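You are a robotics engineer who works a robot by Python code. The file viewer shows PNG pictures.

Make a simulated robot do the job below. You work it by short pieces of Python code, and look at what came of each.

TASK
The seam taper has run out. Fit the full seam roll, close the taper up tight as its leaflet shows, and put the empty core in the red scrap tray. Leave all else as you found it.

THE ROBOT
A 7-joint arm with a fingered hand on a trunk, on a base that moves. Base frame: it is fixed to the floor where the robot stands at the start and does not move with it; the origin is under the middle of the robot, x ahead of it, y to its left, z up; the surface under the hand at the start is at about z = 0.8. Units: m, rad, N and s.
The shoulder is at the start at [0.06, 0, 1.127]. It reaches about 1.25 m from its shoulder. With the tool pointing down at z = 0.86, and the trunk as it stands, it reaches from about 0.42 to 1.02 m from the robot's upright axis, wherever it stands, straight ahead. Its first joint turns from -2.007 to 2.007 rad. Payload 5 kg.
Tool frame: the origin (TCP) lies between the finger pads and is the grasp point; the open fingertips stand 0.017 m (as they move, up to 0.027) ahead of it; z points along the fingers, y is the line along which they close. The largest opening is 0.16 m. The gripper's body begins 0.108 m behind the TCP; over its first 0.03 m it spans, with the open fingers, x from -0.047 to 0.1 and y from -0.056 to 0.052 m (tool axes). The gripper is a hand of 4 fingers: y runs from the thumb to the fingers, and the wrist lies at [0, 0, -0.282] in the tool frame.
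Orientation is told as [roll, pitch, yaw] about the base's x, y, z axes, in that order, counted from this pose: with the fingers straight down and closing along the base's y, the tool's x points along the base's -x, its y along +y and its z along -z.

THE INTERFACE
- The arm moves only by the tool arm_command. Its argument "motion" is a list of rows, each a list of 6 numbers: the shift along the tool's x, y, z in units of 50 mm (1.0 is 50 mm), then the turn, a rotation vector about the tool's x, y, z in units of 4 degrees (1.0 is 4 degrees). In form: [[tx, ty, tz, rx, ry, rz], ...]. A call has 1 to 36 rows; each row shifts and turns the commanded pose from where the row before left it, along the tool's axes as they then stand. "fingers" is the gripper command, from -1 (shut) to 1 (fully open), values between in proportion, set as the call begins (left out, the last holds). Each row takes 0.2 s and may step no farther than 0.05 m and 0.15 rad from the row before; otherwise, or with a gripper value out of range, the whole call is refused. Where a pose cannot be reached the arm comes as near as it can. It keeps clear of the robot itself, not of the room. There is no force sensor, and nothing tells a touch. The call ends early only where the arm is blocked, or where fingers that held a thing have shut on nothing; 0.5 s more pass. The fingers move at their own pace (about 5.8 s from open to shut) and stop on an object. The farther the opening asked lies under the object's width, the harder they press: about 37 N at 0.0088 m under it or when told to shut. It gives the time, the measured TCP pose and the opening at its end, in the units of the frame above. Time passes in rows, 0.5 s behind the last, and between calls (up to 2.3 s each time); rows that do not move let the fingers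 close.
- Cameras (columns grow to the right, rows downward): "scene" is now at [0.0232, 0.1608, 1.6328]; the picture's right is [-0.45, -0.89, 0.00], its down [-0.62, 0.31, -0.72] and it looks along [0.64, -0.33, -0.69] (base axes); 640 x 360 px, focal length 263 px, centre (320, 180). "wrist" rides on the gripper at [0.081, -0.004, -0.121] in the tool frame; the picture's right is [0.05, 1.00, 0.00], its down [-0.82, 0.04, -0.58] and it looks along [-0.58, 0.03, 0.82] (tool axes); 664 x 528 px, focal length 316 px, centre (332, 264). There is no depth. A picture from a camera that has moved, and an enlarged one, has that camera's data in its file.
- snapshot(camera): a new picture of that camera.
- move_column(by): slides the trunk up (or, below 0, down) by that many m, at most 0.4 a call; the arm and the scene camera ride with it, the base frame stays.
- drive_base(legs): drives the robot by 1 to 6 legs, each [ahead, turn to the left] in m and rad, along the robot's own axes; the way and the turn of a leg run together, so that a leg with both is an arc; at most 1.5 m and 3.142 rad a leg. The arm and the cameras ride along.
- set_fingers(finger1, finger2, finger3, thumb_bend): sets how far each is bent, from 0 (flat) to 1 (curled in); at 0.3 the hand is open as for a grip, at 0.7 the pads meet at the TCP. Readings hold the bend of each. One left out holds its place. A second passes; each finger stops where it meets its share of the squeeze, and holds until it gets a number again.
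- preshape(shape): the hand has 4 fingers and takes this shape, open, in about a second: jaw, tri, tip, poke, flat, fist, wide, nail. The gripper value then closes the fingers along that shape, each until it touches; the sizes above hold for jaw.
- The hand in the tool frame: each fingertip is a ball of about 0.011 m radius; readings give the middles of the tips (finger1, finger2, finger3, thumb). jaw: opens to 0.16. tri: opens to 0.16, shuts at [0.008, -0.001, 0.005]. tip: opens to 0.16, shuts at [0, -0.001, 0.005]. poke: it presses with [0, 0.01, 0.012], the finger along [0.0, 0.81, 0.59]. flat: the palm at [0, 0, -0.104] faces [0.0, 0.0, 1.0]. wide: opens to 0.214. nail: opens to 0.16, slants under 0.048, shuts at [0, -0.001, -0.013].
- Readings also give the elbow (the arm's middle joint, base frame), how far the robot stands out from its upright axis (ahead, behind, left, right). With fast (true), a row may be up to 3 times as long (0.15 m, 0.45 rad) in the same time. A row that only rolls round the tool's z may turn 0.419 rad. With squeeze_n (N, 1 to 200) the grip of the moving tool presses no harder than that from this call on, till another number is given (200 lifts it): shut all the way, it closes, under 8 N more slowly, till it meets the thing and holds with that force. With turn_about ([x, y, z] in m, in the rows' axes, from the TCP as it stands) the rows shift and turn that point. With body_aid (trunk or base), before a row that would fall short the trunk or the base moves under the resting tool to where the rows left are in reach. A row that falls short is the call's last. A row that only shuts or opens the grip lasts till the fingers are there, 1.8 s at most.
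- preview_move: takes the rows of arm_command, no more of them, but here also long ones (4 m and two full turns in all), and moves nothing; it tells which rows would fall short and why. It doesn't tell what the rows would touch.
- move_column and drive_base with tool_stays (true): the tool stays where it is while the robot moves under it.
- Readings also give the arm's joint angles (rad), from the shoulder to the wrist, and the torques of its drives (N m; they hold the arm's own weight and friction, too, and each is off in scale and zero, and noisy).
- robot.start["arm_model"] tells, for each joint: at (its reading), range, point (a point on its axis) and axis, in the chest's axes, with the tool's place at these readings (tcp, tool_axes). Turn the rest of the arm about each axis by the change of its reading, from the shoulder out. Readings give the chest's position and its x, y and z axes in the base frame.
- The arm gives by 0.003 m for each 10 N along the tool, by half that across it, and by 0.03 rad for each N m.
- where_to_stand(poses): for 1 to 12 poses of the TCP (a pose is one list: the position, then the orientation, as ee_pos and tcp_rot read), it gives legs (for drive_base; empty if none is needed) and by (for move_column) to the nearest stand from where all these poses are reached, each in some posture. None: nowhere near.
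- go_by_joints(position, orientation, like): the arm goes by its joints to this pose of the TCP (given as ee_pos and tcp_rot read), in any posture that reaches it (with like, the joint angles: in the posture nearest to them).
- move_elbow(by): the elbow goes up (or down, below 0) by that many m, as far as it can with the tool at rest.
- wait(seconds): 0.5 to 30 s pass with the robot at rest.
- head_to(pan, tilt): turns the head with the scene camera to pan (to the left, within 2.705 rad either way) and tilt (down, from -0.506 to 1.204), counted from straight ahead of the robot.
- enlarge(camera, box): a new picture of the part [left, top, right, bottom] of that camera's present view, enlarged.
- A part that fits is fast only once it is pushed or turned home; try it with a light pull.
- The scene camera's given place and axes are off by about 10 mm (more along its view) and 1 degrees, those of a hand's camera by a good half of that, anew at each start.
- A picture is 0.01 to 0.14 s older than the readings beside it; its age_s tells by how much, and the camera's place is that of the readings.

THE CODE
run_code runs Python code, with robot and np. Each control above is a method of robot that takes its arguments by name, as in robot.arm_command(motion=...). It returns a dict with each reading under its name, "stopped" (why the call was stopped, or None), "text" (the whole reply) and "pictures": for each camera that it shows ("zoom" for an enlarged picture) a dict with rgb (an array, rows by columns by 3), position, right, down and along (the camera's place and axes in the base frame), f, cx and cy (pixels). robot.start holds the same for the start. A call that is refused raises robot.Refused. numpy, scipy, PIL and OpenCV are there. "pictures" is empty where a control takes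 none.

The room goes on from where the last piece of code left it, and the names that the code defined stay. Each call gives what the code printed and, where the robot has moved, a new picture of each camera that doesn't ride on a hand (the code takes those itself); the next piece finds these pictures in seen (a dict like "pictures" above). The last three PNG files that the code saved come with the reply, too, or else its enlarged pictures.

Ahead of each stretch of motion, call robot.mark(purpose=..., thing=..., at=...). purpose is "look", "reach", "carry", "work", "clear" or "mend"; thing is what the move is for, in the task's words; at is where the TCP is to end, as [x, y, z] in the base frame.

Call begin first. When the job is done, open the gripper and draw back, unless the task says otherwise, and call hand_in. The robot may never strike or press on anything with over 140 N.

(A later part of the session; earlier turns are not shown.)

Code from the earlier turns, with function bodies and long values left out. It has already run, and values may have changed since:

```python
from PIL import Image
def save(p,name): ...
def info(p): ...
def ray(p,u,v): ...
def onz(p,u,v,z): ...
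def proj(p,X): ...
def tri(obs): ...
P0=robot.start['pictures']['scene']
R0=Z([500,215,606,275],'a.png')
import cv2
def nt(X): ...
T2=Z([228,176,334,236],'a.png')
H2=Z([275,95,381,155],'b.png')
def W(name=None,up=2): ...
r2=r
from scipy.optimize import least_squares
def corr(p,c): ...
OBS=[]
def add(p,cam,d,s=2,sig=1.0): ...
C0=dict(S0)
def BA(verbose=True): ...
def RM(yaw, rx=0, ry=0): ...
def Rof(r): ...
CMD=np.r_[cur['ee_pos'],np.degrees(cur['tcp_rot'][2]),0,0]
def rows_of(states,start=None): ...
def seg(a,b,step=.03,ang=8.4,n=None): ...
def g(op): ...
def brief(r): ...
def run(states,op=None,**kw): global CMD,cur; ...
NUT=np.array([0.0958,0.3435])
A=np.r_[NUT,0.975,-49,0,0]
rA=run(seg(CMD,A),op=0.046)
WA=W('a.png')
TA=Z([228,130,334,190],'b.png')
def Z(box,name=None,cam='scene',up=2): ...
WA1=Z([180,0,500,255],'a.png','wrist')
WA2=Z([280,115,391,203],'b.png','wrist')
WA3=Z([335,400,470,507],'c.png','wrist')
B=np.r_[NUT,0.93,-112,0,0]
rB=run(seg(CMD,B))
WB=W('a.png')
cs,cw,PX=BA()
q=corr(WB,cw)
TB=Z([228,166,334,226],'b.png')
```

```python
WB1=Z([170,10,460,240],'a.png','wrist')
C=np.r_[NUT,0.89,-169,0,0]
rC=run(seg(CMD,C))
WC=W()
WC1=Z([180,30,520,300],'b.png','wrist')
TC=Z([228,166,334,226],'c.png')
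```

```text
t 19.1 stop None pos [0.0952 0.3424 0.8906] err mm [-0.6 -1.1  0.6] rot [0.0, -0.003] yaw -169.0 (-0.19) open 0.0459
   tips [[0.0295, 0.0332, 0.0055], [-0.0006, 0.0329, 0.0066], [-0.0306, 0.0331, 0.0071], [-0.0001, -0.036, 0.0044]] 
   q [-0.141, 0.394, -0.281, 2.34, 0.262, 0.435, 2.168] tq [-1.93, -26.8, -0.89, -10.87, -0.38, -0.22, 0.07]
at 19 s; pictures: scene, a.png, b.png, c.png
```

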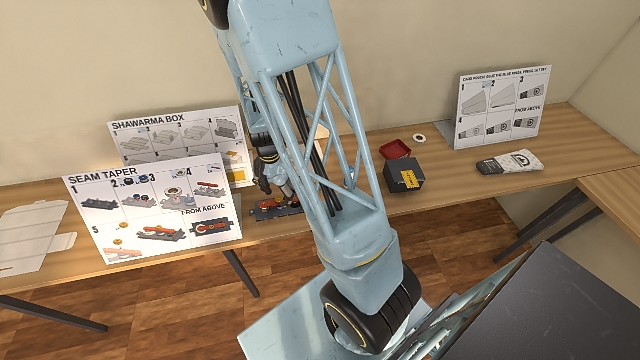

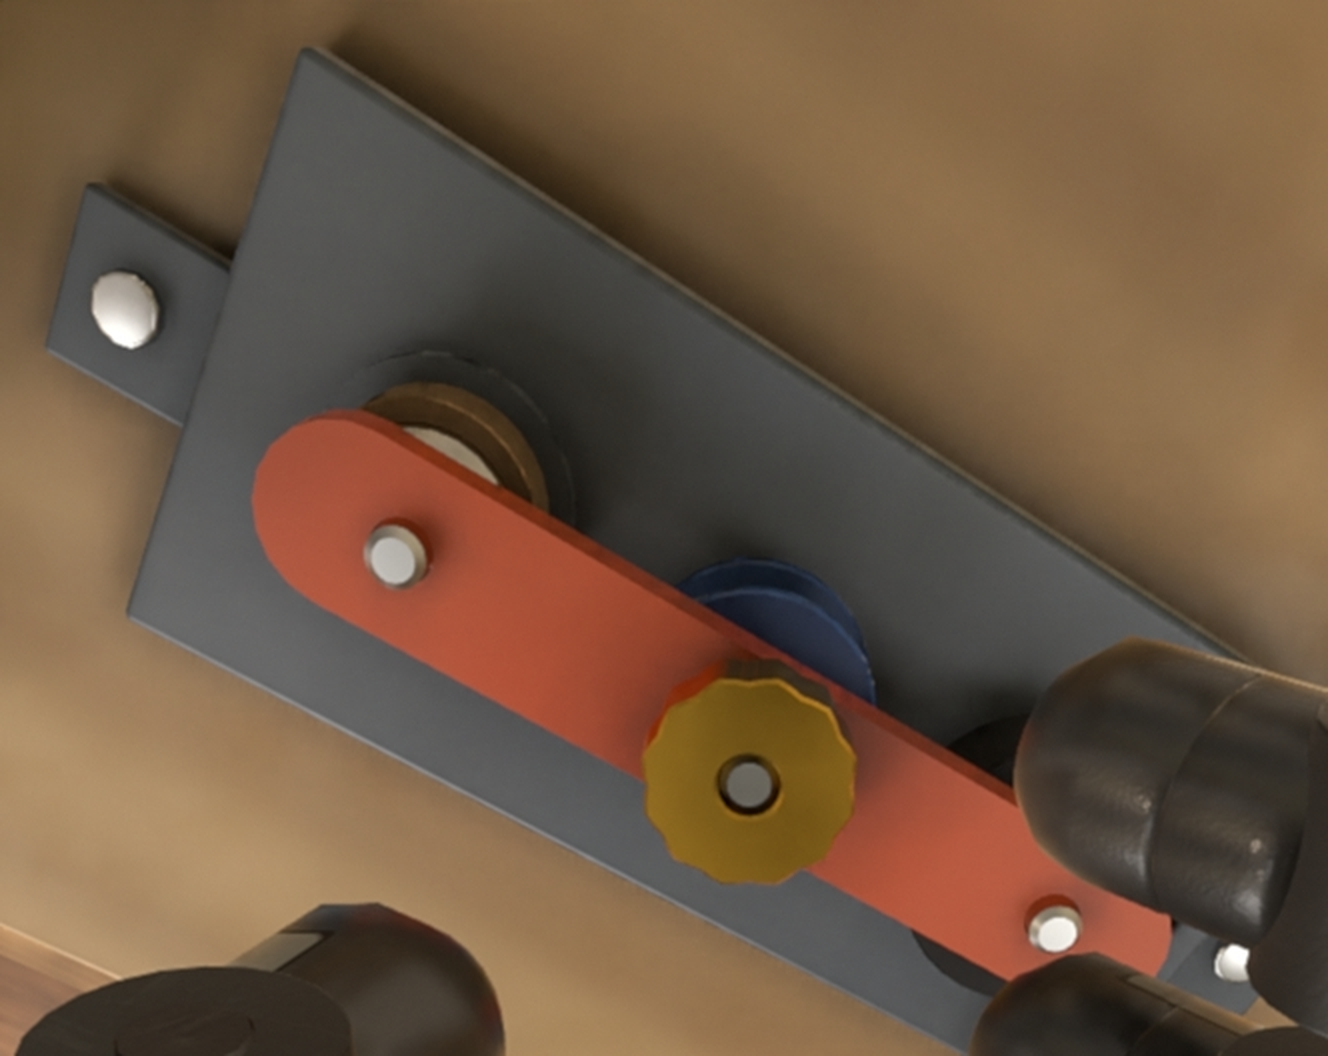

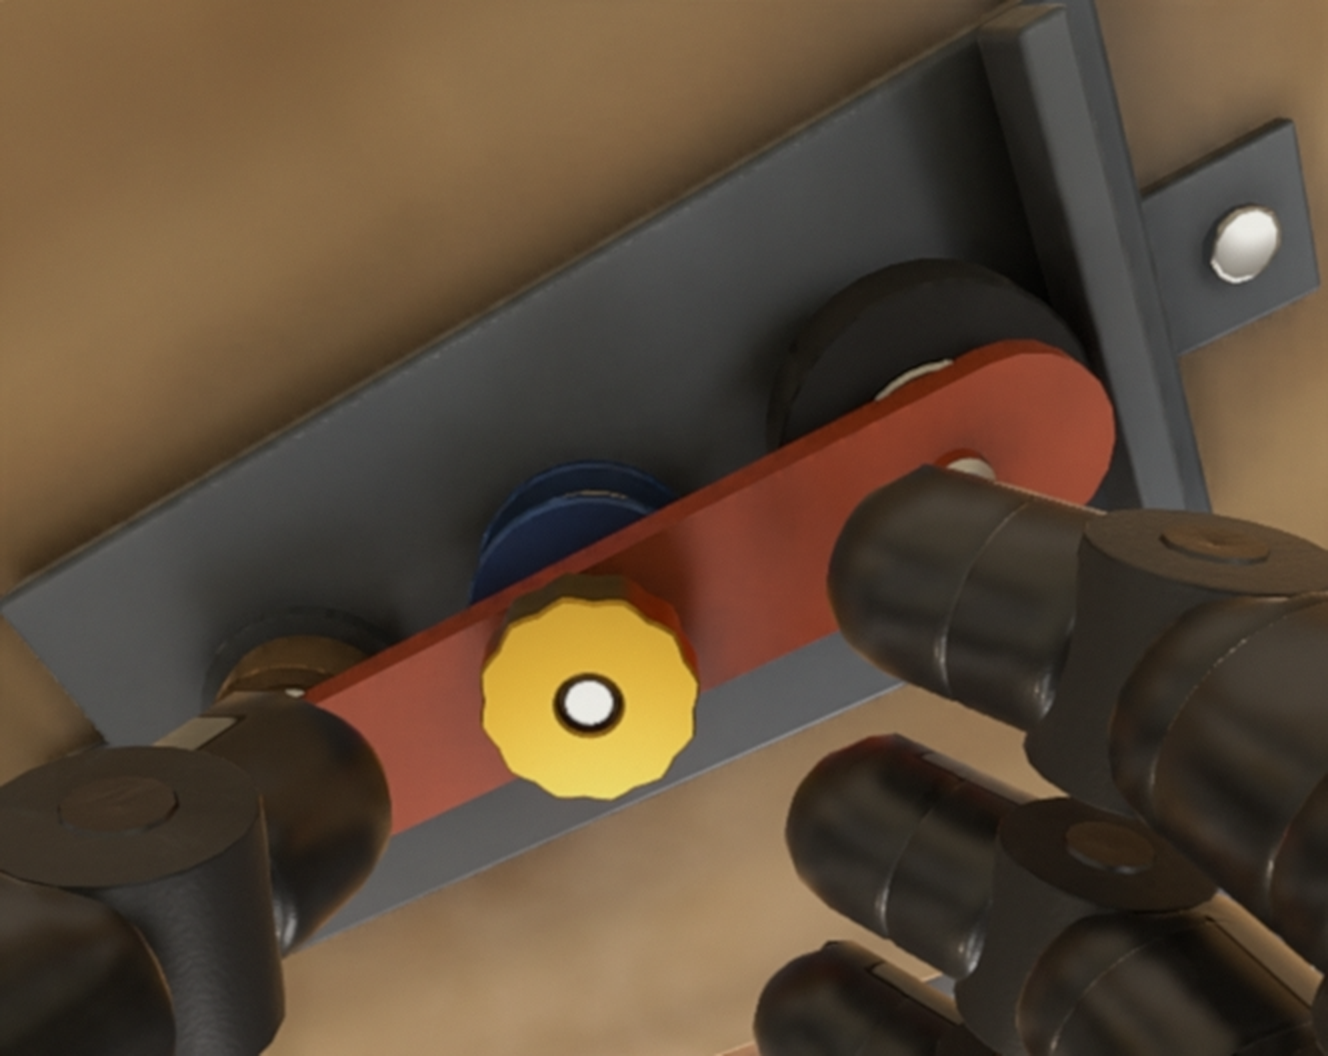

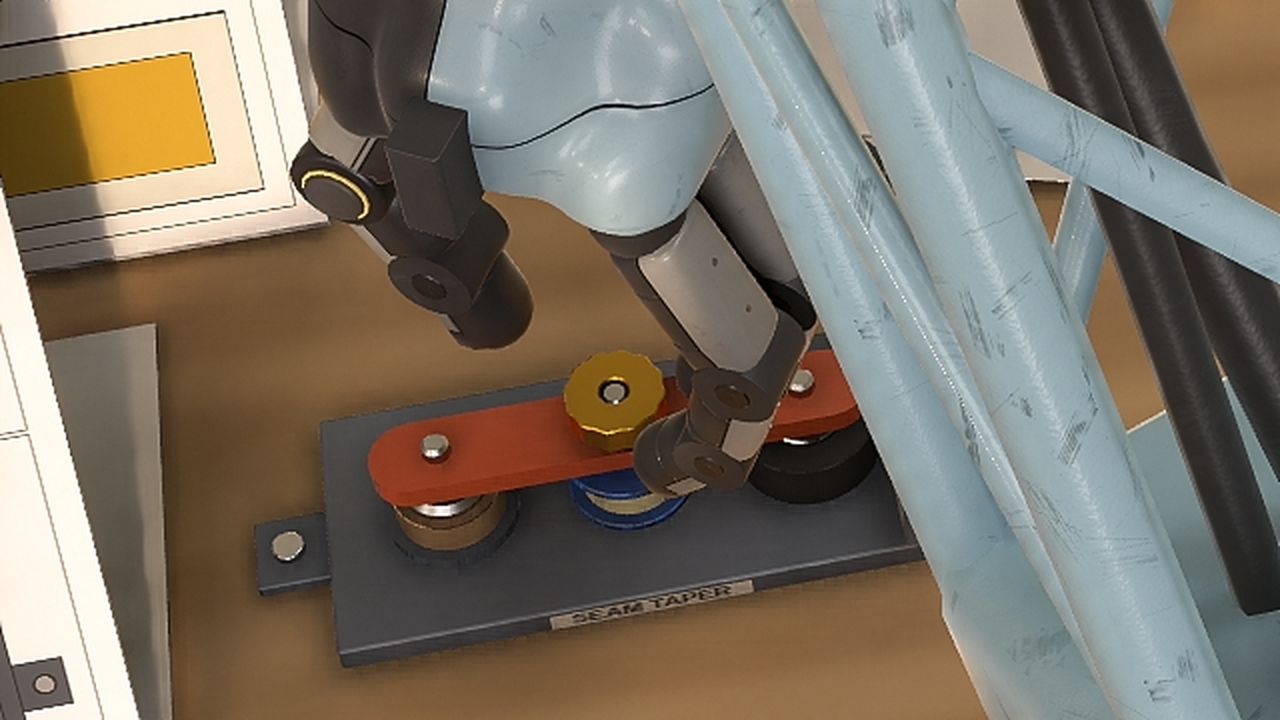

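```python
add(WB1,'w',dict(pinL=(395,561),pinM=(748,786),pinR=(1057,932),boltL=(125,310),c1=(306,50),c2=(128,613)),sig=1.5)
add(WB,'w',dict(fanA=(1162,355)))
add(WC1,'w',dict(pinM=(589,703),boltR=(1245,244),c1=(0,606)),sig=1.5)
from scipy.ndimage import map_coordinates, gaussian_filter
def tipw(r,i): return np.array(r['ee_pos'])+Rof(r)@np.array(r['fingertips'][i])
def sphere_outline(q,Xc,rad,angs):
    o=q['position'];d=Xc-o;L=np.linalg.norm(d);d=d/L
    a=q['right']-d*(q['right']@d);a/=np.linalg.norm(a);b=np.cross(d,a)
    k=rad/np.sqrt(L*L-rad*rad)
    return proj(q,np.array([o+d+k*(a*np.cos(t)+b*np.sin(t)) for t in angs]))
cs,cw,PX=BA()
def overlay(p,c,r,name,extra=None):
    q=corr(p,c); im=cv2.resize(p['rgb'],None,fx=2,fy=2,interpolation=cv2.INTER_CUBIC)
    if r is not None:
        for i in range(4):
            for u in sphere_outline(q,tipw(r,i),.011 if i<3 else .013,np.linspace(0,6.28,48)): cv2.circle(im,tuple(np.round(u*2).astype(int).tolist()),1,(0,255,0),-1)
    if extra is not None:
        for u in proj(q,np.array(extra)): cv2.circle(im,tuple(np.round(u*2).astype(int).tolist()),1,(0,255,255),-1)
    Image.fromarray(im).save(name)
overlay(WC1,cw,rC,'a.png'); overlay(TB,cs,rB,'b.png')
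```

```text
cs [ 0.001  -0.0003 -0.0045  0.0044 -0.0021 -0.004 ] [0.0019 0.0027 0.0033 0.004  0.002  0.0017]
cw [ 0.0015  0.0068  0.0026 -0.0066 -0.0107 -0.0002] [0.0007 0.0017 0.0024 0.0037 0.0023 0.0022]
rms 0.4286120838116674
boltL [0.0287 0.4228 0.8117] [0.0004 0.0004 0.0028] [ 0.3   -0.299  0.812]
boltR [0.165  0.2651 0.813 ] [0.0003 0.0003 0.0028] [ 0.299 -0.091  0.813]
c1 [0.068  0.4401 0.8136] [0.0003 0.0003 0.0028] [ 0.341 -0.287  0.814]
c2 [0.0055 0.3859 0.813 ] [0.0003 0.0003 0.0027] [ 0.258 -0.287  0.813]
c3 [0.127  0.2481 0.8106] [0.0012 0.0008 0.0034] [ 0.259 -0.103  0.811]
c4 [0.1882 0.3021 0.8145] [0.0005 0.0005 0.003 ] [ 0.34  -0.104  0.814]
fanA [0.2734 0.2646 0.8099] [0.0005 0.0004 0.0031] [ 0.38  -0.019  0.81 ]
fanB [0.4726 0.4014 0.8032] [0.004  0.0044 0.0081] [0.62  0.009 0.803]
fanC [0.2817 0.5632 0.8058] [0.0012 0.0035 0.0046] [ 0.583 -0.239  0.806]
glue [0.3073 0.1682 0.93  ] [0.0012 0.0009 0.0031] [0.342 0.076 0.93 ]
pinL [0.0614 0.3846 0.8509] [0.0003 0.0003 0.0027] [ 0.299 -0.249  0.851]
pinM [0.0968 0.3438 0.8618] [0.0003 0.0002 0.0026] [ 0.299 -0.195  0.862]
pinR [0.1323 0.3028 0.8514] [0.0003 0.0003 0.0028] [ 0.299 -0.141  0.851]
roll [ 0.6968 -0.0016  0.8186] [0.004  0.0019 0.0052] [0.524 0.46  0.819]
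at 19 s; pictures: a.png, b.png
```

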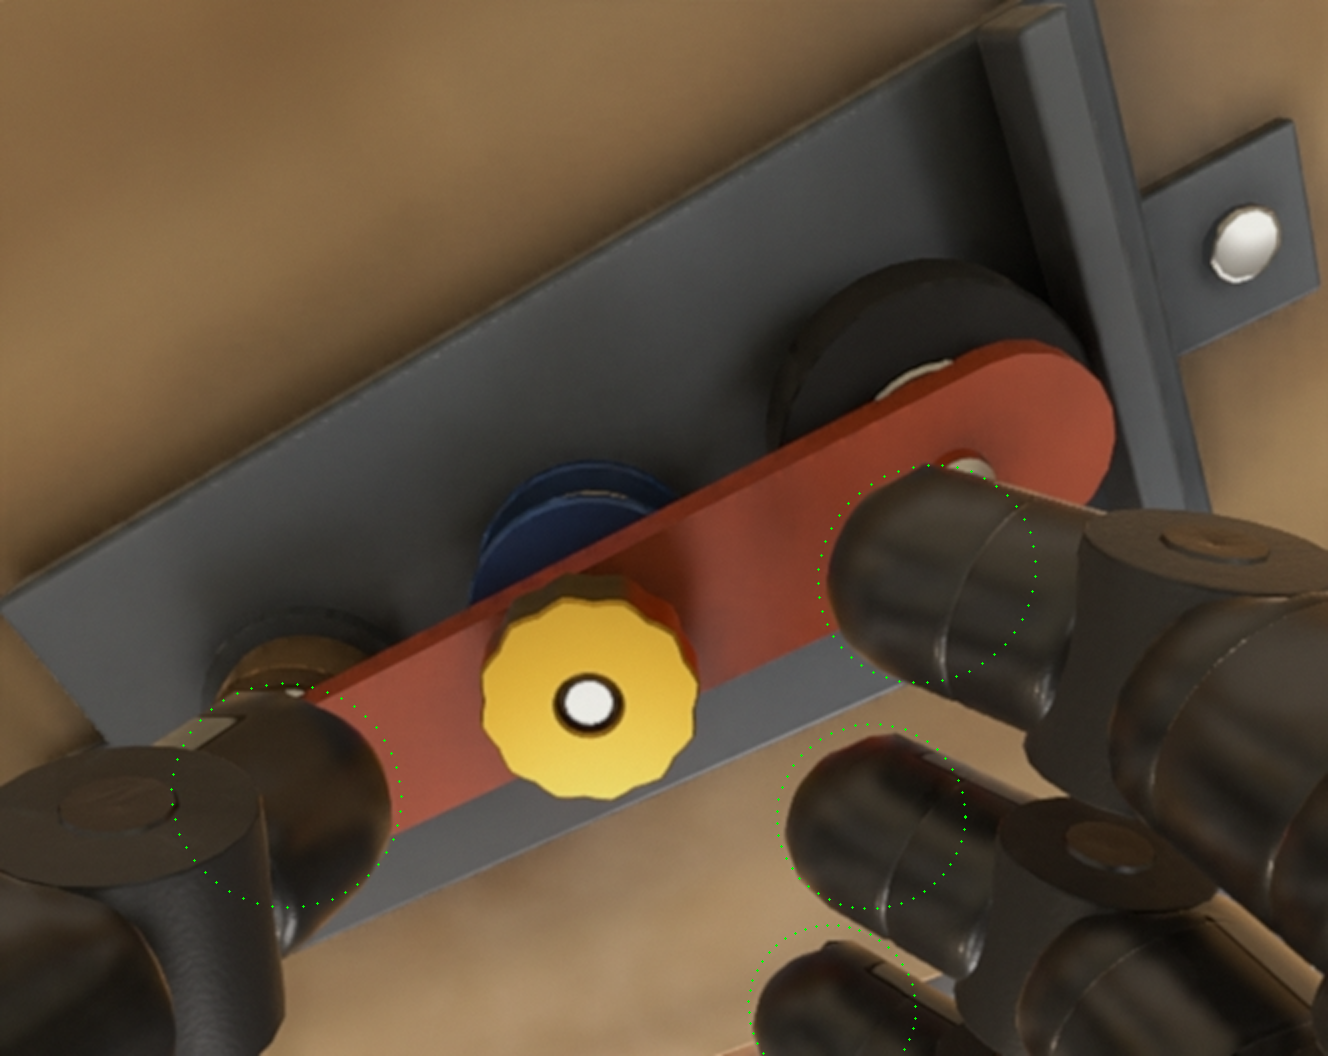

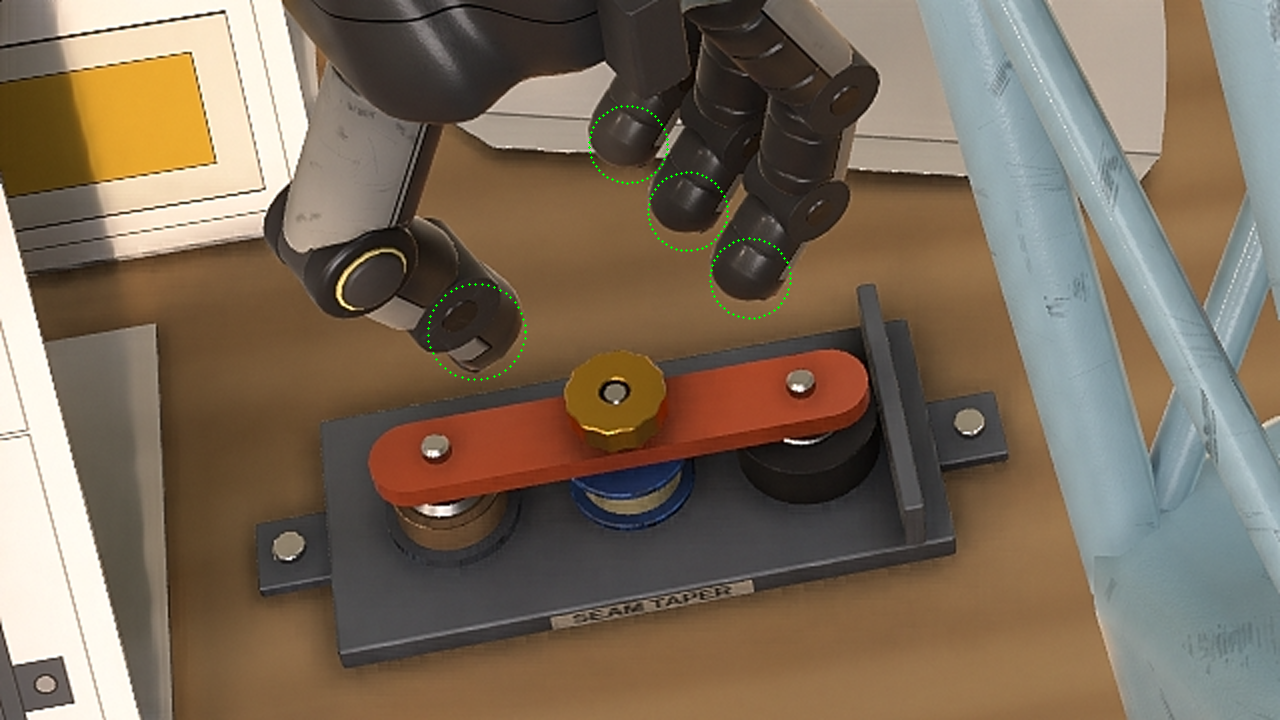

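```python
def crop_ov(p,c,r,box,k=6,extra=None):
    q=corr(p,c); x0,y0,x1,y1=box
    im=cv2.resize(np.clip(p['rgb'][y0:y1,x0:x1]*1.5,0,255).astype(np.uint8),None,fx=k,fy=k,interpolation=cv2.INTER_CUBIC)
    def dot(u,col): cv2.circle(im,tuple(np.round((u-[x0,y0])*k).astype(int).tolist()),1,col,-1)
    if r is not None:
        for i in range(4):
            for u in sphere_outline(q,tipw(r,i),.011 if i<3 else .013,np.linspace(0,6.28,48)): dot(u,(0,255,0))
    if extra is not None:
        for u in proj(q,np.array(extra)): dot(u,(0,255,255))
    return im
Image.fromarray(crop_ov(TB,cs,rB,(200,30,440,200))).save('a.png')
Image.fromarray(crop_ov(TC,cs,rC,(180,100,420,270))).save('b.png')
Image.fromarray(np.hstack([crop_ov(TA,cs,rA,(180,180,370,320),4),crop_ov(H2,cs,r2,(130,220,290,360),4)])).save('c.png')
```

```text
at 19 s; pictures: a.png, b.png, c.png
```

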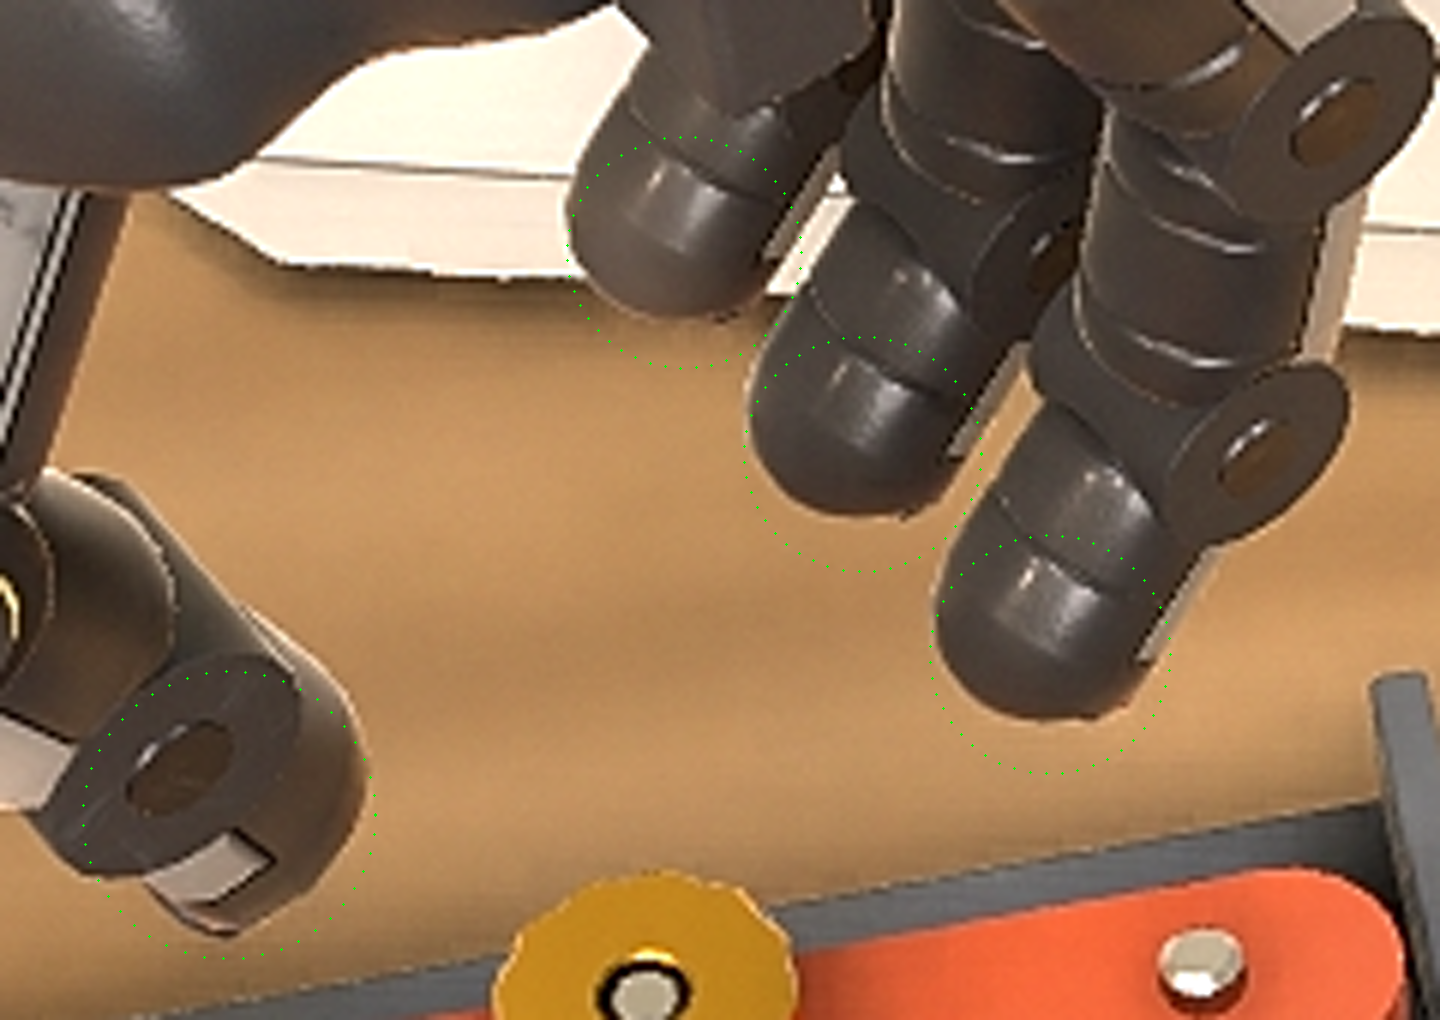

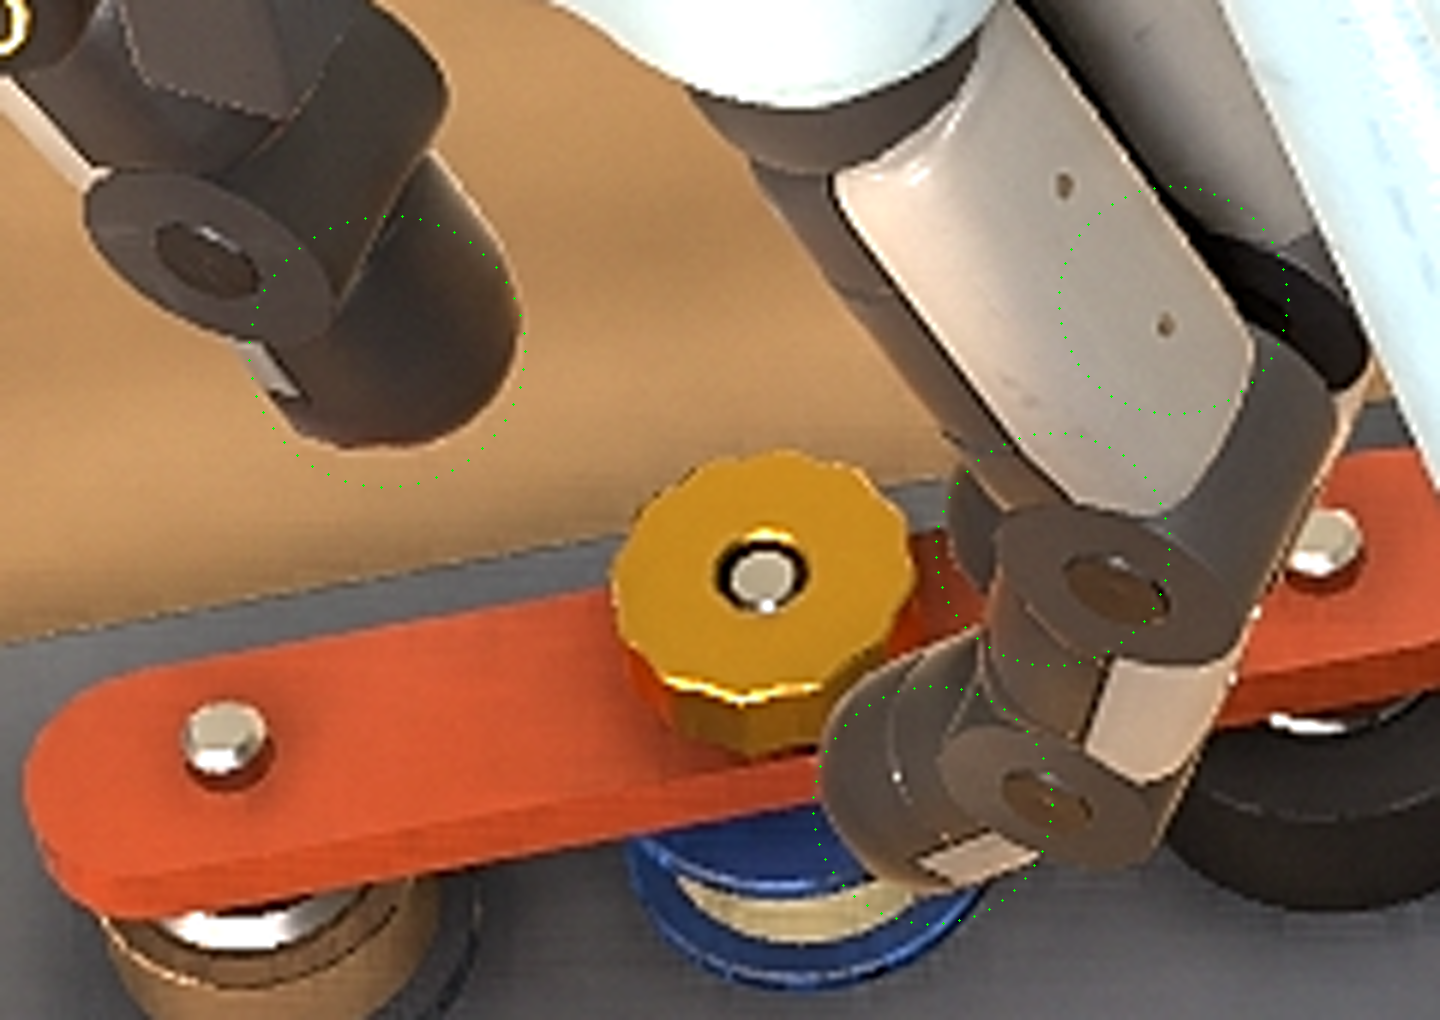

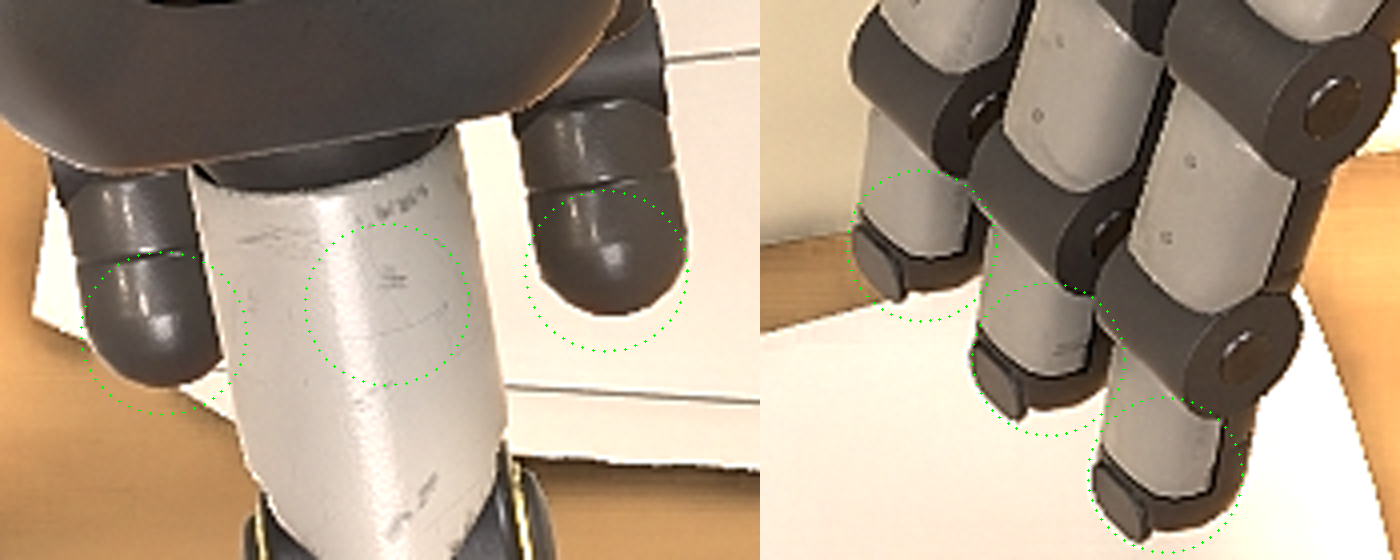

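```python
KN=[]
def addk(p,cam,r,i,u,v,sig): KN.append((p,cam,tipw(r,i),u,v,sig))
for i,(u,v) in {0:(675,210),1:(858,407),2:(1047,606),3:(230,775)}.items(): addk(TB,'s',rB,i,200+u/6,30+v/6,1.5)
for i,(u,v) in {3:(390,317),2:(932,775)}.items(): addk(TC,'s',rC,i,180+u/6,100+v/6,1.5)
for i,(u,v) in {0:(163,310),2:(609,240)}.items(): addk(TA,'s',rA,i,180+u/4,180+v/4,1.5)
addk(H2,'s',r2,0,130+410/4,220+457/4,2)
for i,(u,v) in {0:(931,577),1:(876,826),2:(836,1020),3:(283,803)}.items(): addk(WC1,'w',rC,i,u/2,v/2,3)
add(TB,'s',dict(pinL=(435,445),pinM=(615,392),pinR=(800,380),boltL=(289,546),boltR=(970,422)))
add(TC,'s',dict(pinL=(434.5,445),pinM=(614,392),pinR=(800,380),boltL=(288,546)))
def BA(verbose=True):
    names=sorted({o[2] for o in OBS}); names=[k for k in names if sum(o[2]==k for o in OBS)>1]
    X0=[PX[k] if k in PX else tri([(o[0],o[3],o[4]) for o in OBS if o[2]==k])[0] for k in names]
    ob=[o for o in OBS if o[2] in names]
    key=lambda p: tuple(np.r_[p['position'],p['along']])
    views=list(dict.fromkeys([key(o[0]) for o in ob]+[key(o[0]) for o in KN])); nv=len(views); N=12+3*len(names)
    def res(x):
        c={'s':x[:6],'w':x[6:12]}; X=dict(zip(names,x[12:N].reshape(-1,3))); dv=x[N:].reshape(-1,6)
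        cache={}; e=[]
        def Q(p,cam):
            if id(p) not in cache: cache[id(p)]=corr(p,c[cam]+dv[views.index(key(p))])
            return cache[id(p)]
        for p,cam,k,u,v,sig in ob: e+=list((proj(Q(p,cam),X[k])-[u,v])/sig*2)
        for p,cam,Y,u,v,sig in KN: e+=list((proj(Q(p,cam),Y)-[u,v])/sig)
        e+=list(x[:3]/.01)+list(x[3:6]/.015)+list(x[6:9]/.005)+list(x[9:12]/.009)
        e+=list((dv/np.array([.0003]*3+[.001]*3)).ravel())
        return np.array(e)
    s=least_squares(res,np.r_[cs,cw,np.ravel(X0),np.zeros(6*nv)],x_scale=.01)
    sd=np.sqrt(np.diag(np.linalg.inv(s.jac.T@s.jac)))
    X=dict(zip(names,s.x[12:N].reshape(-1,3)))
    if verbose:
        print('cs',s.x[:6],sd[:6]);print('cw',s.x[6:12],sd[6:12]);print('rms',np.sqrt(np.mean(s.fun[:2*len(ob)]**2)),'kn',np.round(s.fun[2*len(ob):2*len(ob)+2*len(KN)],1))
        for i,k in enumerate(names): print(k,X[k],sd[12+3*i:15+3*i],nt(X[k]))
        print(np.round(s.x[N:].reshape(-1,6)*1e3,1))
    return s.x[:6],s.x[6:12],X
cs,cw,PX=BA()
```

```text
cs [ 0.001   0.0026 -0.0004  0.0048 -0.0028 -0.0061] [0.0016 0.0022 0.0012 0.0025 0.0018 0.0014]
cw [ 0.0012  0.0045  0.0062 -0.0067 -0.0099 -0.0034] [0.0005 0.0006 0.0006 0.0023 0.0018 0.0017]
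rms 0.5738932161592064 kn [ 0.8  1.   0.4  1.5  0.2  1.8 -0.6  0.7 -0.7  0.5 -0.2  0.2  0.1 -0.5 -0.2  0.9 -0.1 -0.7  0.4  1.7 -0.1  1.  -0.2  0.7 -0.3  1.1]
boltL [0.0278 0.422  0.8081] [0.0003 0.0003 0.0006] [ 0.299 -0.299  0.808]
boltR [0.1647 0.2651 0.8085] [0.0002 0.0002 0.0006] [ 0.298 -0.091  0.809]
c1 [0.0672 0.4397 0.8098] [0.0003 0.0003 0.0006] [ 0.34  -0.287  0.81 ]
c2 [0.0049 0.3853 0.8092] [0.0003 0.0003 0.0006] [ 0.257 -0.287  0.809]
c3 [0.1267 0.248  0.8065] [0.0006 0.0004 0.0014] [ 0.259 -0.103  0.806]
c4 [0.1879 0.3022 0.81  ] [0.0003 0.0003 0.0008] [ 0.34  -0.104  0.81 ]
fanA [0.2732 0.2649 0.8053] [0.0004 0.0003 0.0009] [ 0.38  -0.02   0.805]
fanB [0.4723 0.4021 0.7992] [0.0022 0.0023 0.004 ] [0.62  0.008 0.799]
fanC [0.2809 0.5635 0.8016] [0.0008 0.0018 0.002 ] [ 0.582 -0.239  0.802]
glue [0.3076 0.1684 0.9249] [0.0008 0.0006 0.0011] [0.342 0.076 0.925]
pinL [0.0606 0.3842 0.8469] [0.0002 0.0002 0.0005] [ 0.298 -0.249  0.847]
pinM [0.0962 0.3436 0.8574] [0.0002 0.0002 0.0005] [ 0.298 -0.195  0.857]
pinR [0.1317 0.3027 0.847 ] [0.0002 0.0002 0.0005] [ 0.298 -0.141  0.847]
roll [ 0.6984 -0.001   0.8127] [0.0028 0.0016 0.0027] [0.525 0.46  0.813]
[[ 0.  -0.1 -0.   0.6  0.1  0.3]
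 [-0.1 -0.1  0.1  0.8 -0.9  0.3]
 [ 0.   0.  -0.  -0.2  0.2 -0.6]
 [ 0.2  0.1 -0.2 -0.1  0.6  0.7]
 [-0.2 -0.6  0.2  0.6 -0.3  0.3]
 [ 0.   0.   0.  -0.3  0.2 -0.1]
 [-0.2  0.2  0.2 -0.6 -0.2 -1.5]
 [ 0.1  0.3 -0.2 -0.  -0.2  0.5]
 [ 0.   0.1 -0.  -0.3  0.3  0.3]
 [ 0.   0.  -0.  -0.1  0.2 -0.1]
 [-0.   0.   0.  -0.4 -0.1 -0. ]]
at 19 s; pictures: none, as the robot has not moved
```

```python
PL,PM,PR=PX['pinL'],PX['pinM'],PX['pinR']
ax=(PR-PL)*[1,1,0]; ax/=np.linalg.norm(ax); nx=np.array([-ax[1],ax[0],0]); print(np.degrees(np.arctan2(ax[1],ax[0])))
O=np.r_[PM[:2],0]
def L2W(a,n,z): return O+ax*a+nx*n+[0,0,z]
def W2L(X): return np.array([(X-O)@ax,(X-O)@nx,X[2]])
def circ(a,rad,z,n=0,N=60): return [L2W(a+rad*np.cos(t),n+rad*np.sin(t),z) for t in np.linspace(0,2*np.pi,N)]
def onn(q,u,v,n):
    o,d=ray(q,u,v); return W2L(o+d*(n-(o-O)@nx)/(d@nx))
qa=corr(WA1,cw); qt=corr(T2,cs); qb=corr(WB1,cw); qc=corr(WC1,cw)
for z in(.843,.845):
  print([W2L(onz(qa,u/2,v/2,z)) for u,v in [(584,420),(725,420),(665,148),(632,977)]])
print('nut',[W2L(onz(corr(WA2,cw),u/2,v/2,.857)) for u,v in [(432,528),(893,550),(425,466),(892,609)]])
print('core',[W2L(onz(qa,u/2,v/2,.827)) for u,v in [(564,280),(756,290)]],'spool',[W2L(onz(qa,u/2,v/2,.828)) for u,v in [(547,605),(742,615)]])
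print('bar near edge top,bottom',onn(qt,500/2,358/2,-.012),onn(qt,500/2,372/2,-.012),'far top',onn(qt,500/2,283/2,.012))
print('wb far top,bottom',onn(qb,600/2,556/2,.012),onn(qb,600/2,541/2,.012),'near top',onn(qb,500/2,702/2,-.012))
print('wc far top,bottom',onn(qc,750/2,482/2,.012),onn(qc,750/2,462/2,.012),'near top',onn(qc,760/2,666/2,-.012))
def barout(z,w=.012,L=.074):
    pts=[L2W(a,s*w,z) for a in np.linspace(-L+w,L-w,50) for s in(-1,1)]
    for s in(-1,1): pts+=[L2W(s*(L-w+w*np.cos(t)),w*np.sin(t),z) for t in np.linspace(-1.57,1.57,15)]
    return pts
ex=barout(.8445)+circ(0,.015,.8575)+circ(0,.015,.8445)+circ(-.054,.016,.827)+circ(-.054,.016,.812)
Image.fromarray(crop_ov(T2,cs,None,(160,100,400,240),6,ex)).save('a.png')
overlay(WB1,cw,None,'b.png',ex)
```

```text
-48.87296118641136
[array([-0.0351, -0.0117,  0.843 ]), array([-0.0361,  0.0124,  0.843 ]), array([-0.0733, -0.    ,  0.843 ]), array([0.0747, 0.0011, 0.843 ])]
[array([-0.0354, -0.0117,  0.845 ]), array([-0.0364,  0.0122,  0.845 ]), array([-0.0733, -0.    ,  0.845 ]), array([0.0735, 0.001 , 0.845 ])]
nut [array([ 0.0012, -0.0139,  0.857 ]), array([0.0013, 0.0147, 0.857 ]), array([-0.0026, -0.0143,  0.857 ]), array([0.0049, 0.0149, 0.857 ])]
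core [array([-0.0542, -0.0162,  0.827 ]), array([-0.0541,  0.017 ,  0.827 ])] spool [array([ 0.0001, -0.0188,  0.828 ]), array([0.0003, 0.0195, 0.828 ])]
bar near edge top,bottom [-0.0369 -0.012   0.8421] [-0.0379 -0.012   0.835 ] far top [-0.034   0.012   0.8457]
wb far top,bottom [-0.0304  0.012   0.8374] [-0.0311  0.012   0.8302] near top [-0.0342 -0.012   0.8411]
wc far top,bottom [0.0297 0.012  0.8407] [0.0305 0.012  0.8327] near top [ 0.0207 -0.012   0.8425]
at 19 s; pictures: a.png, b.png
```

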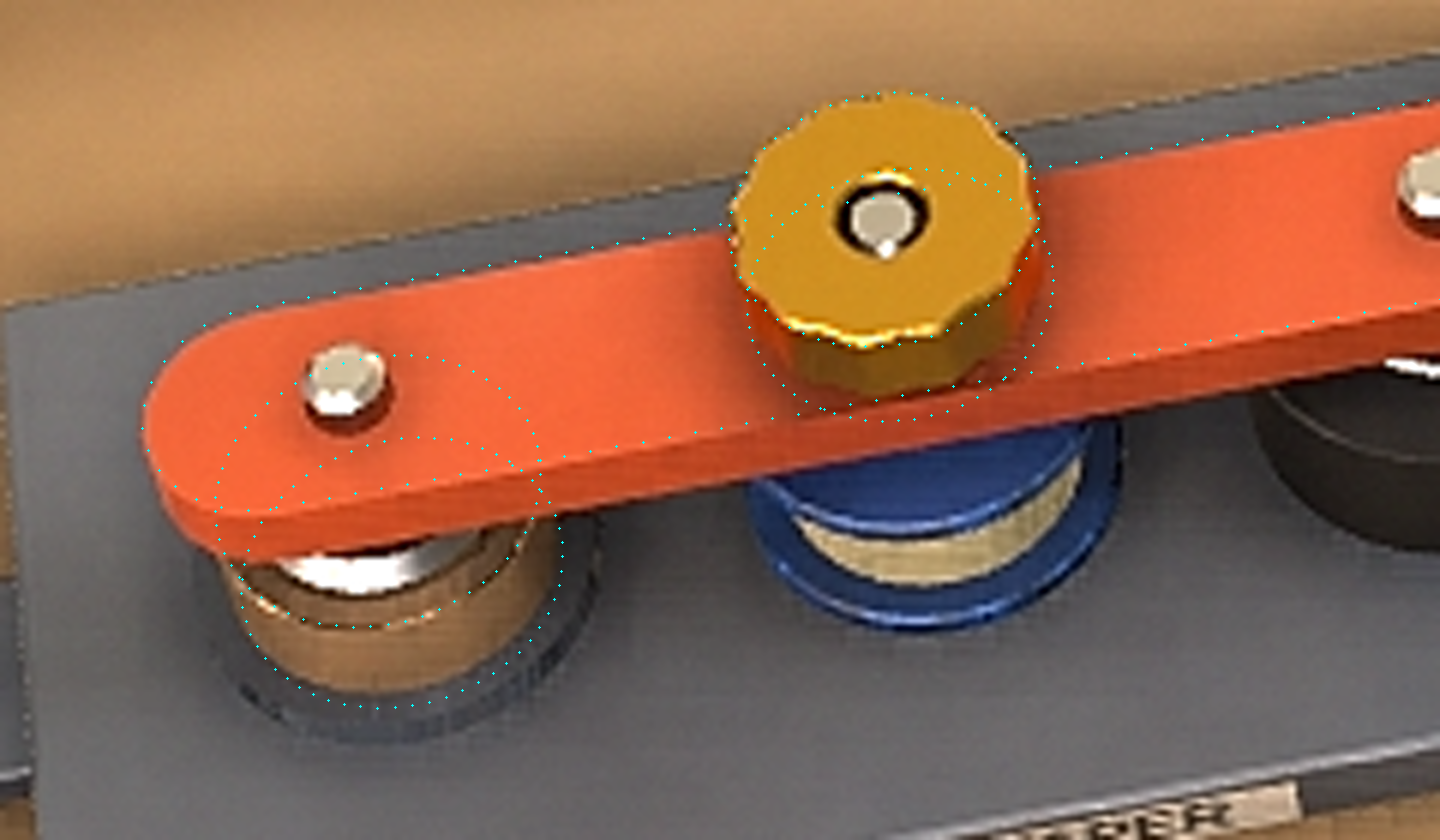

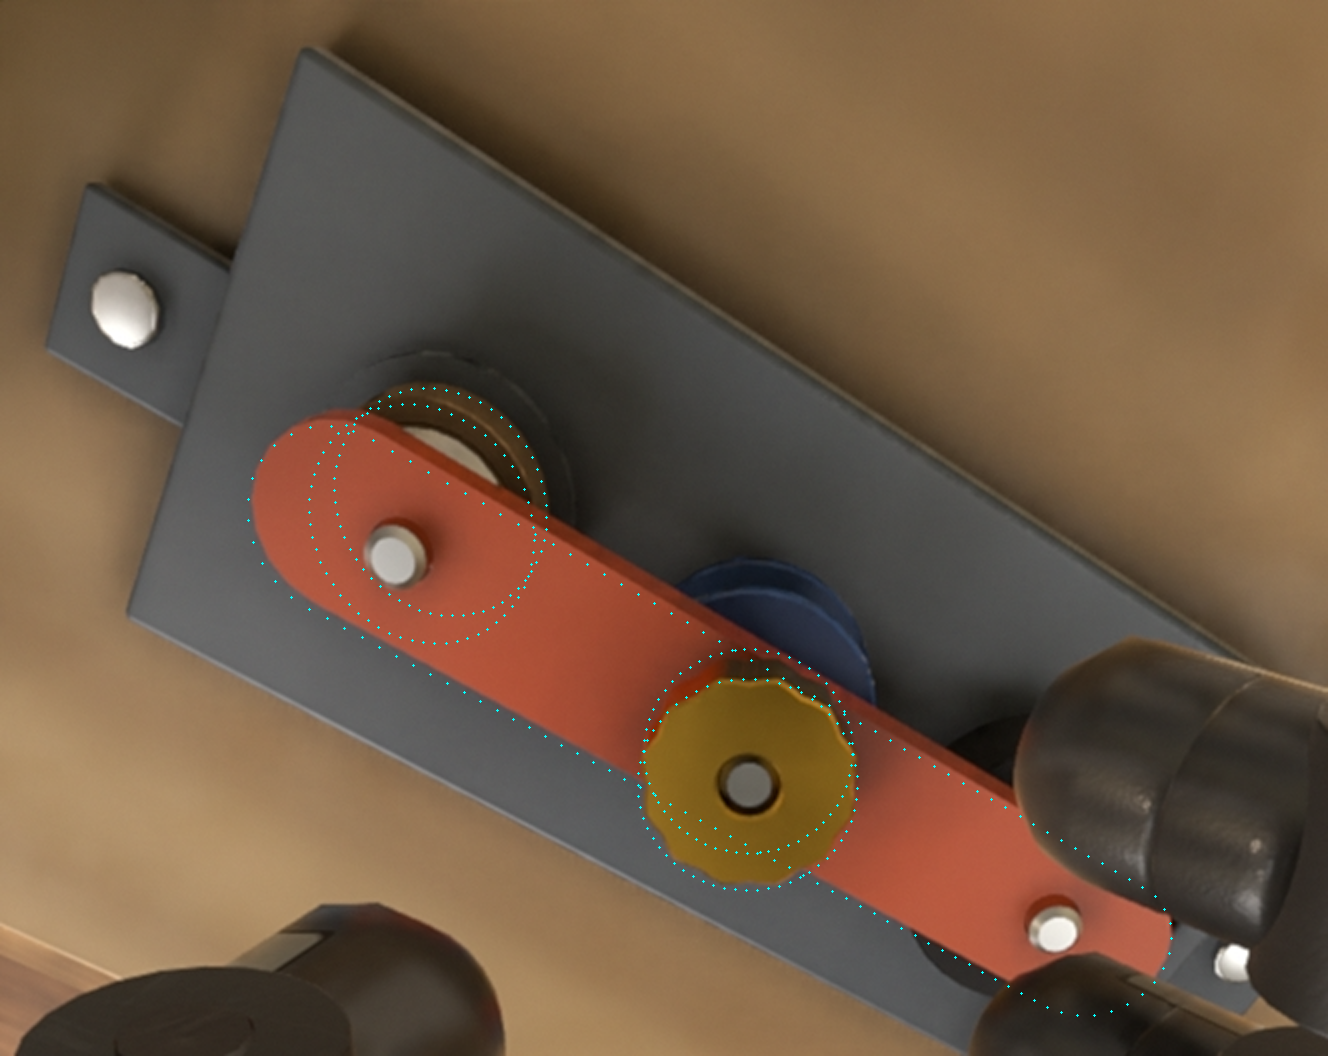

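```python
NUT=PM[:2].copy()
OFF=np.array([0.0004,0.0006])
rD=run(seg(CMD,np.r_[NUT+OFF,0.8612,-169,0,0],step=.01),op=0.038)
WD1=Z([230,130,450,305],'a.png','wrist')
TD=Z([228,166,334,226],'b.png')
```

```text
t 20.2 stop None pos [0.0965 0.345  0.8612] err mm [-0.1  0.8  0. ] rot [-0.004, -0.001] yaw -169.0 (-0.08) open 0.0369
   tips [[0.03, 0.0293, 0.0063], [-0.0003, 0.0295, 0.0057], [-0.0302, 0.0283, 0.0076], [0.0005, -0.0312, 0.0041]] 
   q [-0.108, 0.456, -0.246, 2.339, 0.302, 0.374, 2.131] tq [-0.89, -28.55, 0.49, -8.6, -0.11, -0.12, 0.1]
at 20 s; pictures: scene, a.png, b.png
```

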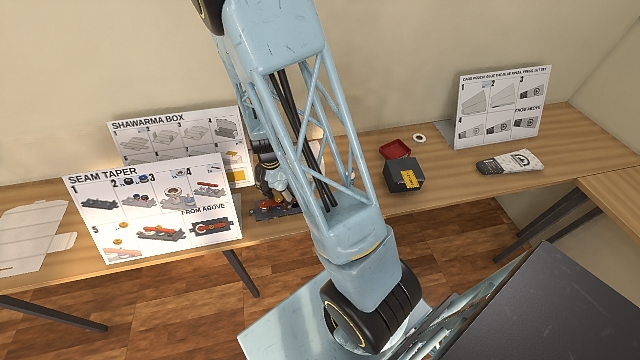

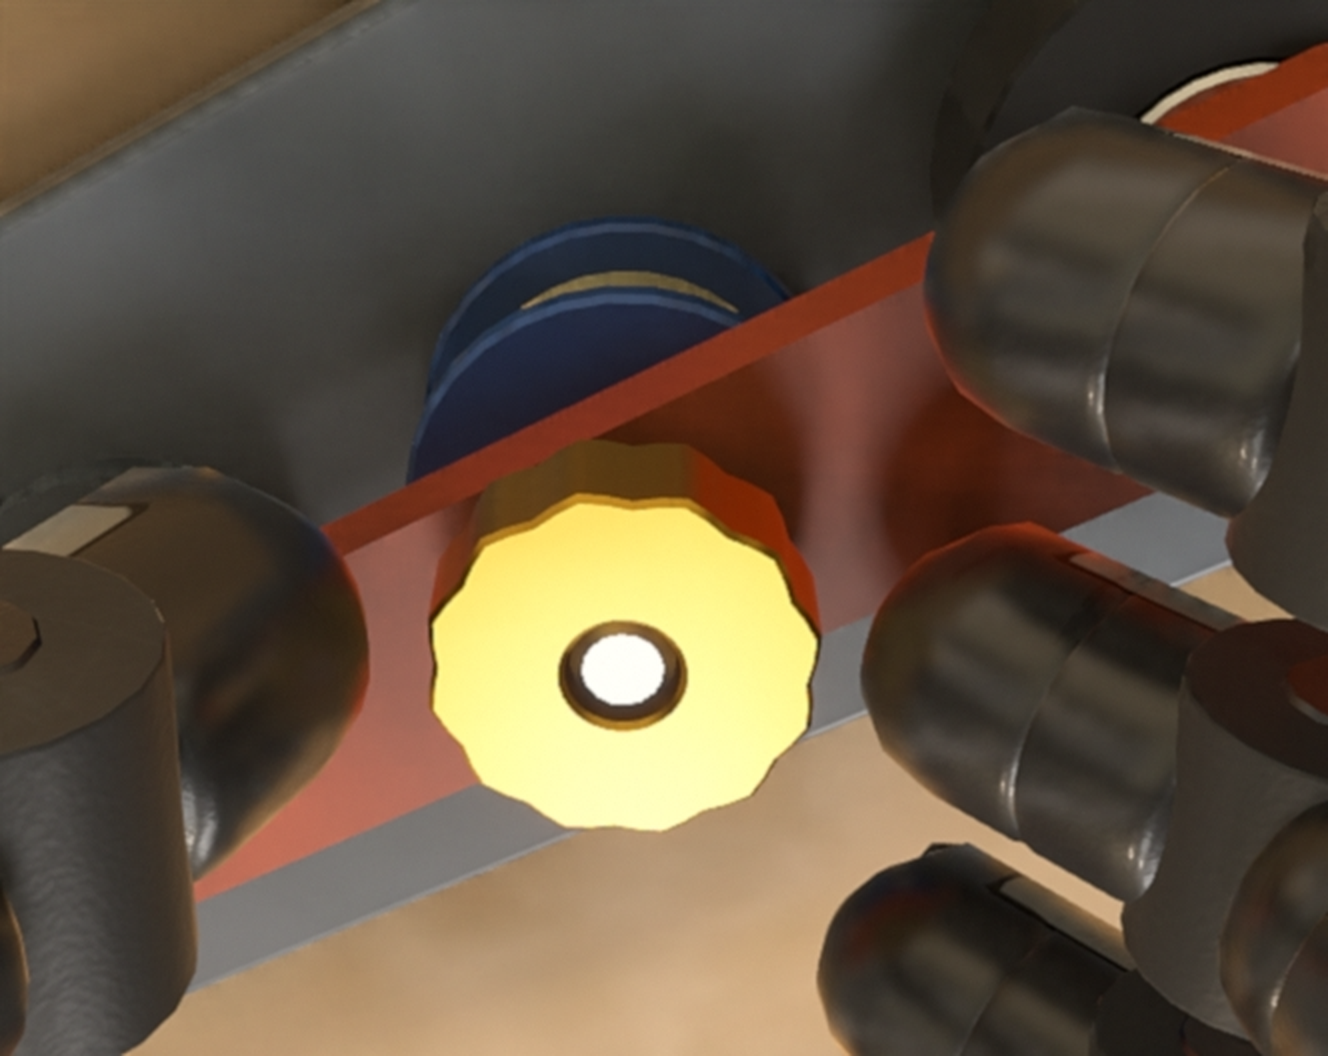

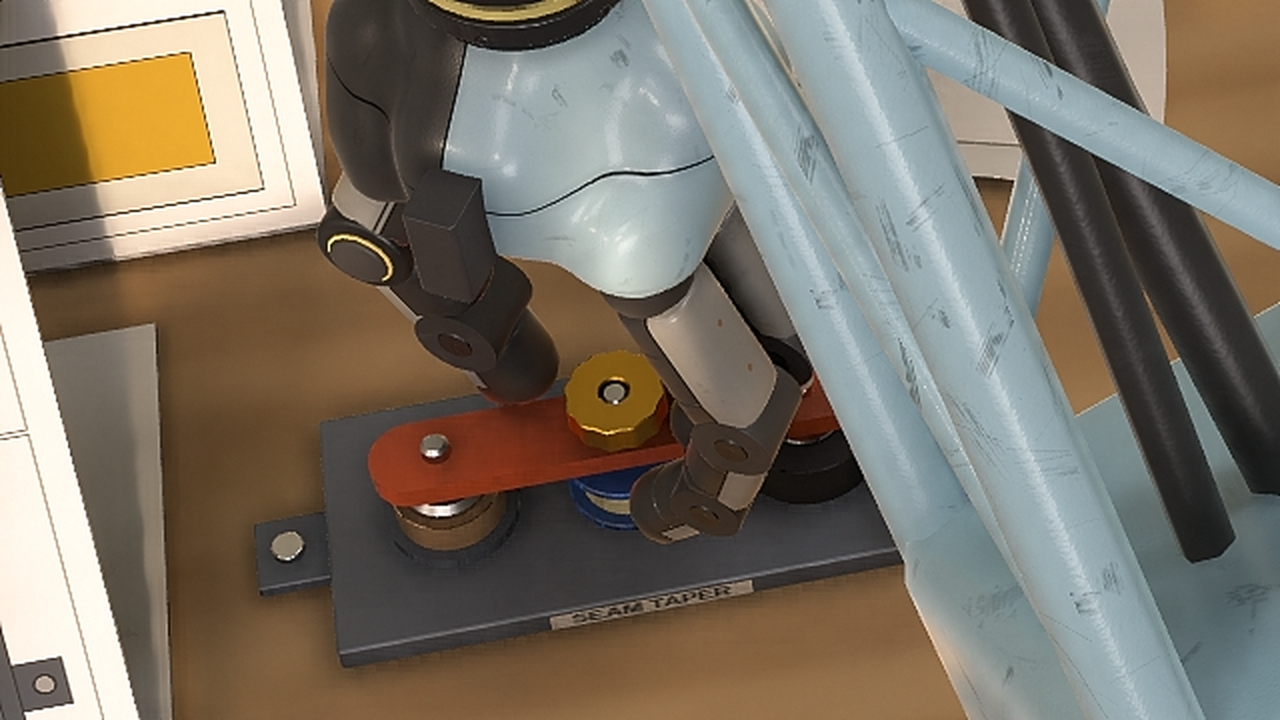

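```python
robot.mark(purpose='work',thing='thumb nut of the seam taper',at=[*NUT,0.862])
s=np.r_[NUT,0.8612,-169,0,0]
r=run([s,s,s],op=0.020)
WE1=Z([230,130,450,305],'a.png','wrist')
r=run(seg(CMD,np.r_[NUT,0.8612,-124,0,0],ang=9))
WF1=Z([230,130,450,305],'b.png','wrist')
TF=Z([228,166,334,226],'c.png')
```

```text
t 21.9 stop None pos [0.0939 0.3459 0.8616] err mm [-2.3  2.3  0.4] rot [-0.003, -0.001] yaw -169.0 (0.03) open 0.0221
   tips [[0.0305, 0.0134, 0.0034], [-0.0007, 0.0237, 0.0071], [-0.0302, 0.015, 0.0036], [-0.0001, -0.0233, 0.0024]] 
   q [-0.112, 0.456, -0.246, 2.34, 0.302, 0.374, 2.131] tq [-1.32, -28.98, -2.83, -5.77, -0.4, 0.34, -0.05]
t 23.4 stop None pos [0.0962 0.3433 0.8616] err mm [ 0.  -0.3  0.4] rot [0.001, 0.004] yaw -124.0 (-0.05) open 0.0217
   tips [[0.0302, 0.0155, 0.0043], [0.0, 0.023, 0.007], [-0.0299, 0.0166, 0.0047], [0.0006, -0.0242, 0.0048]] 
   q [0.068, 0.443, -0.044, 2.342, 0.047, 0.356, 1.588] tq [-0.06, -28.3, -0.6, -5.91, -0.5, 0.39, -0.07]
at 23 s; pictures: scene, a.png, b.png, c.png
```

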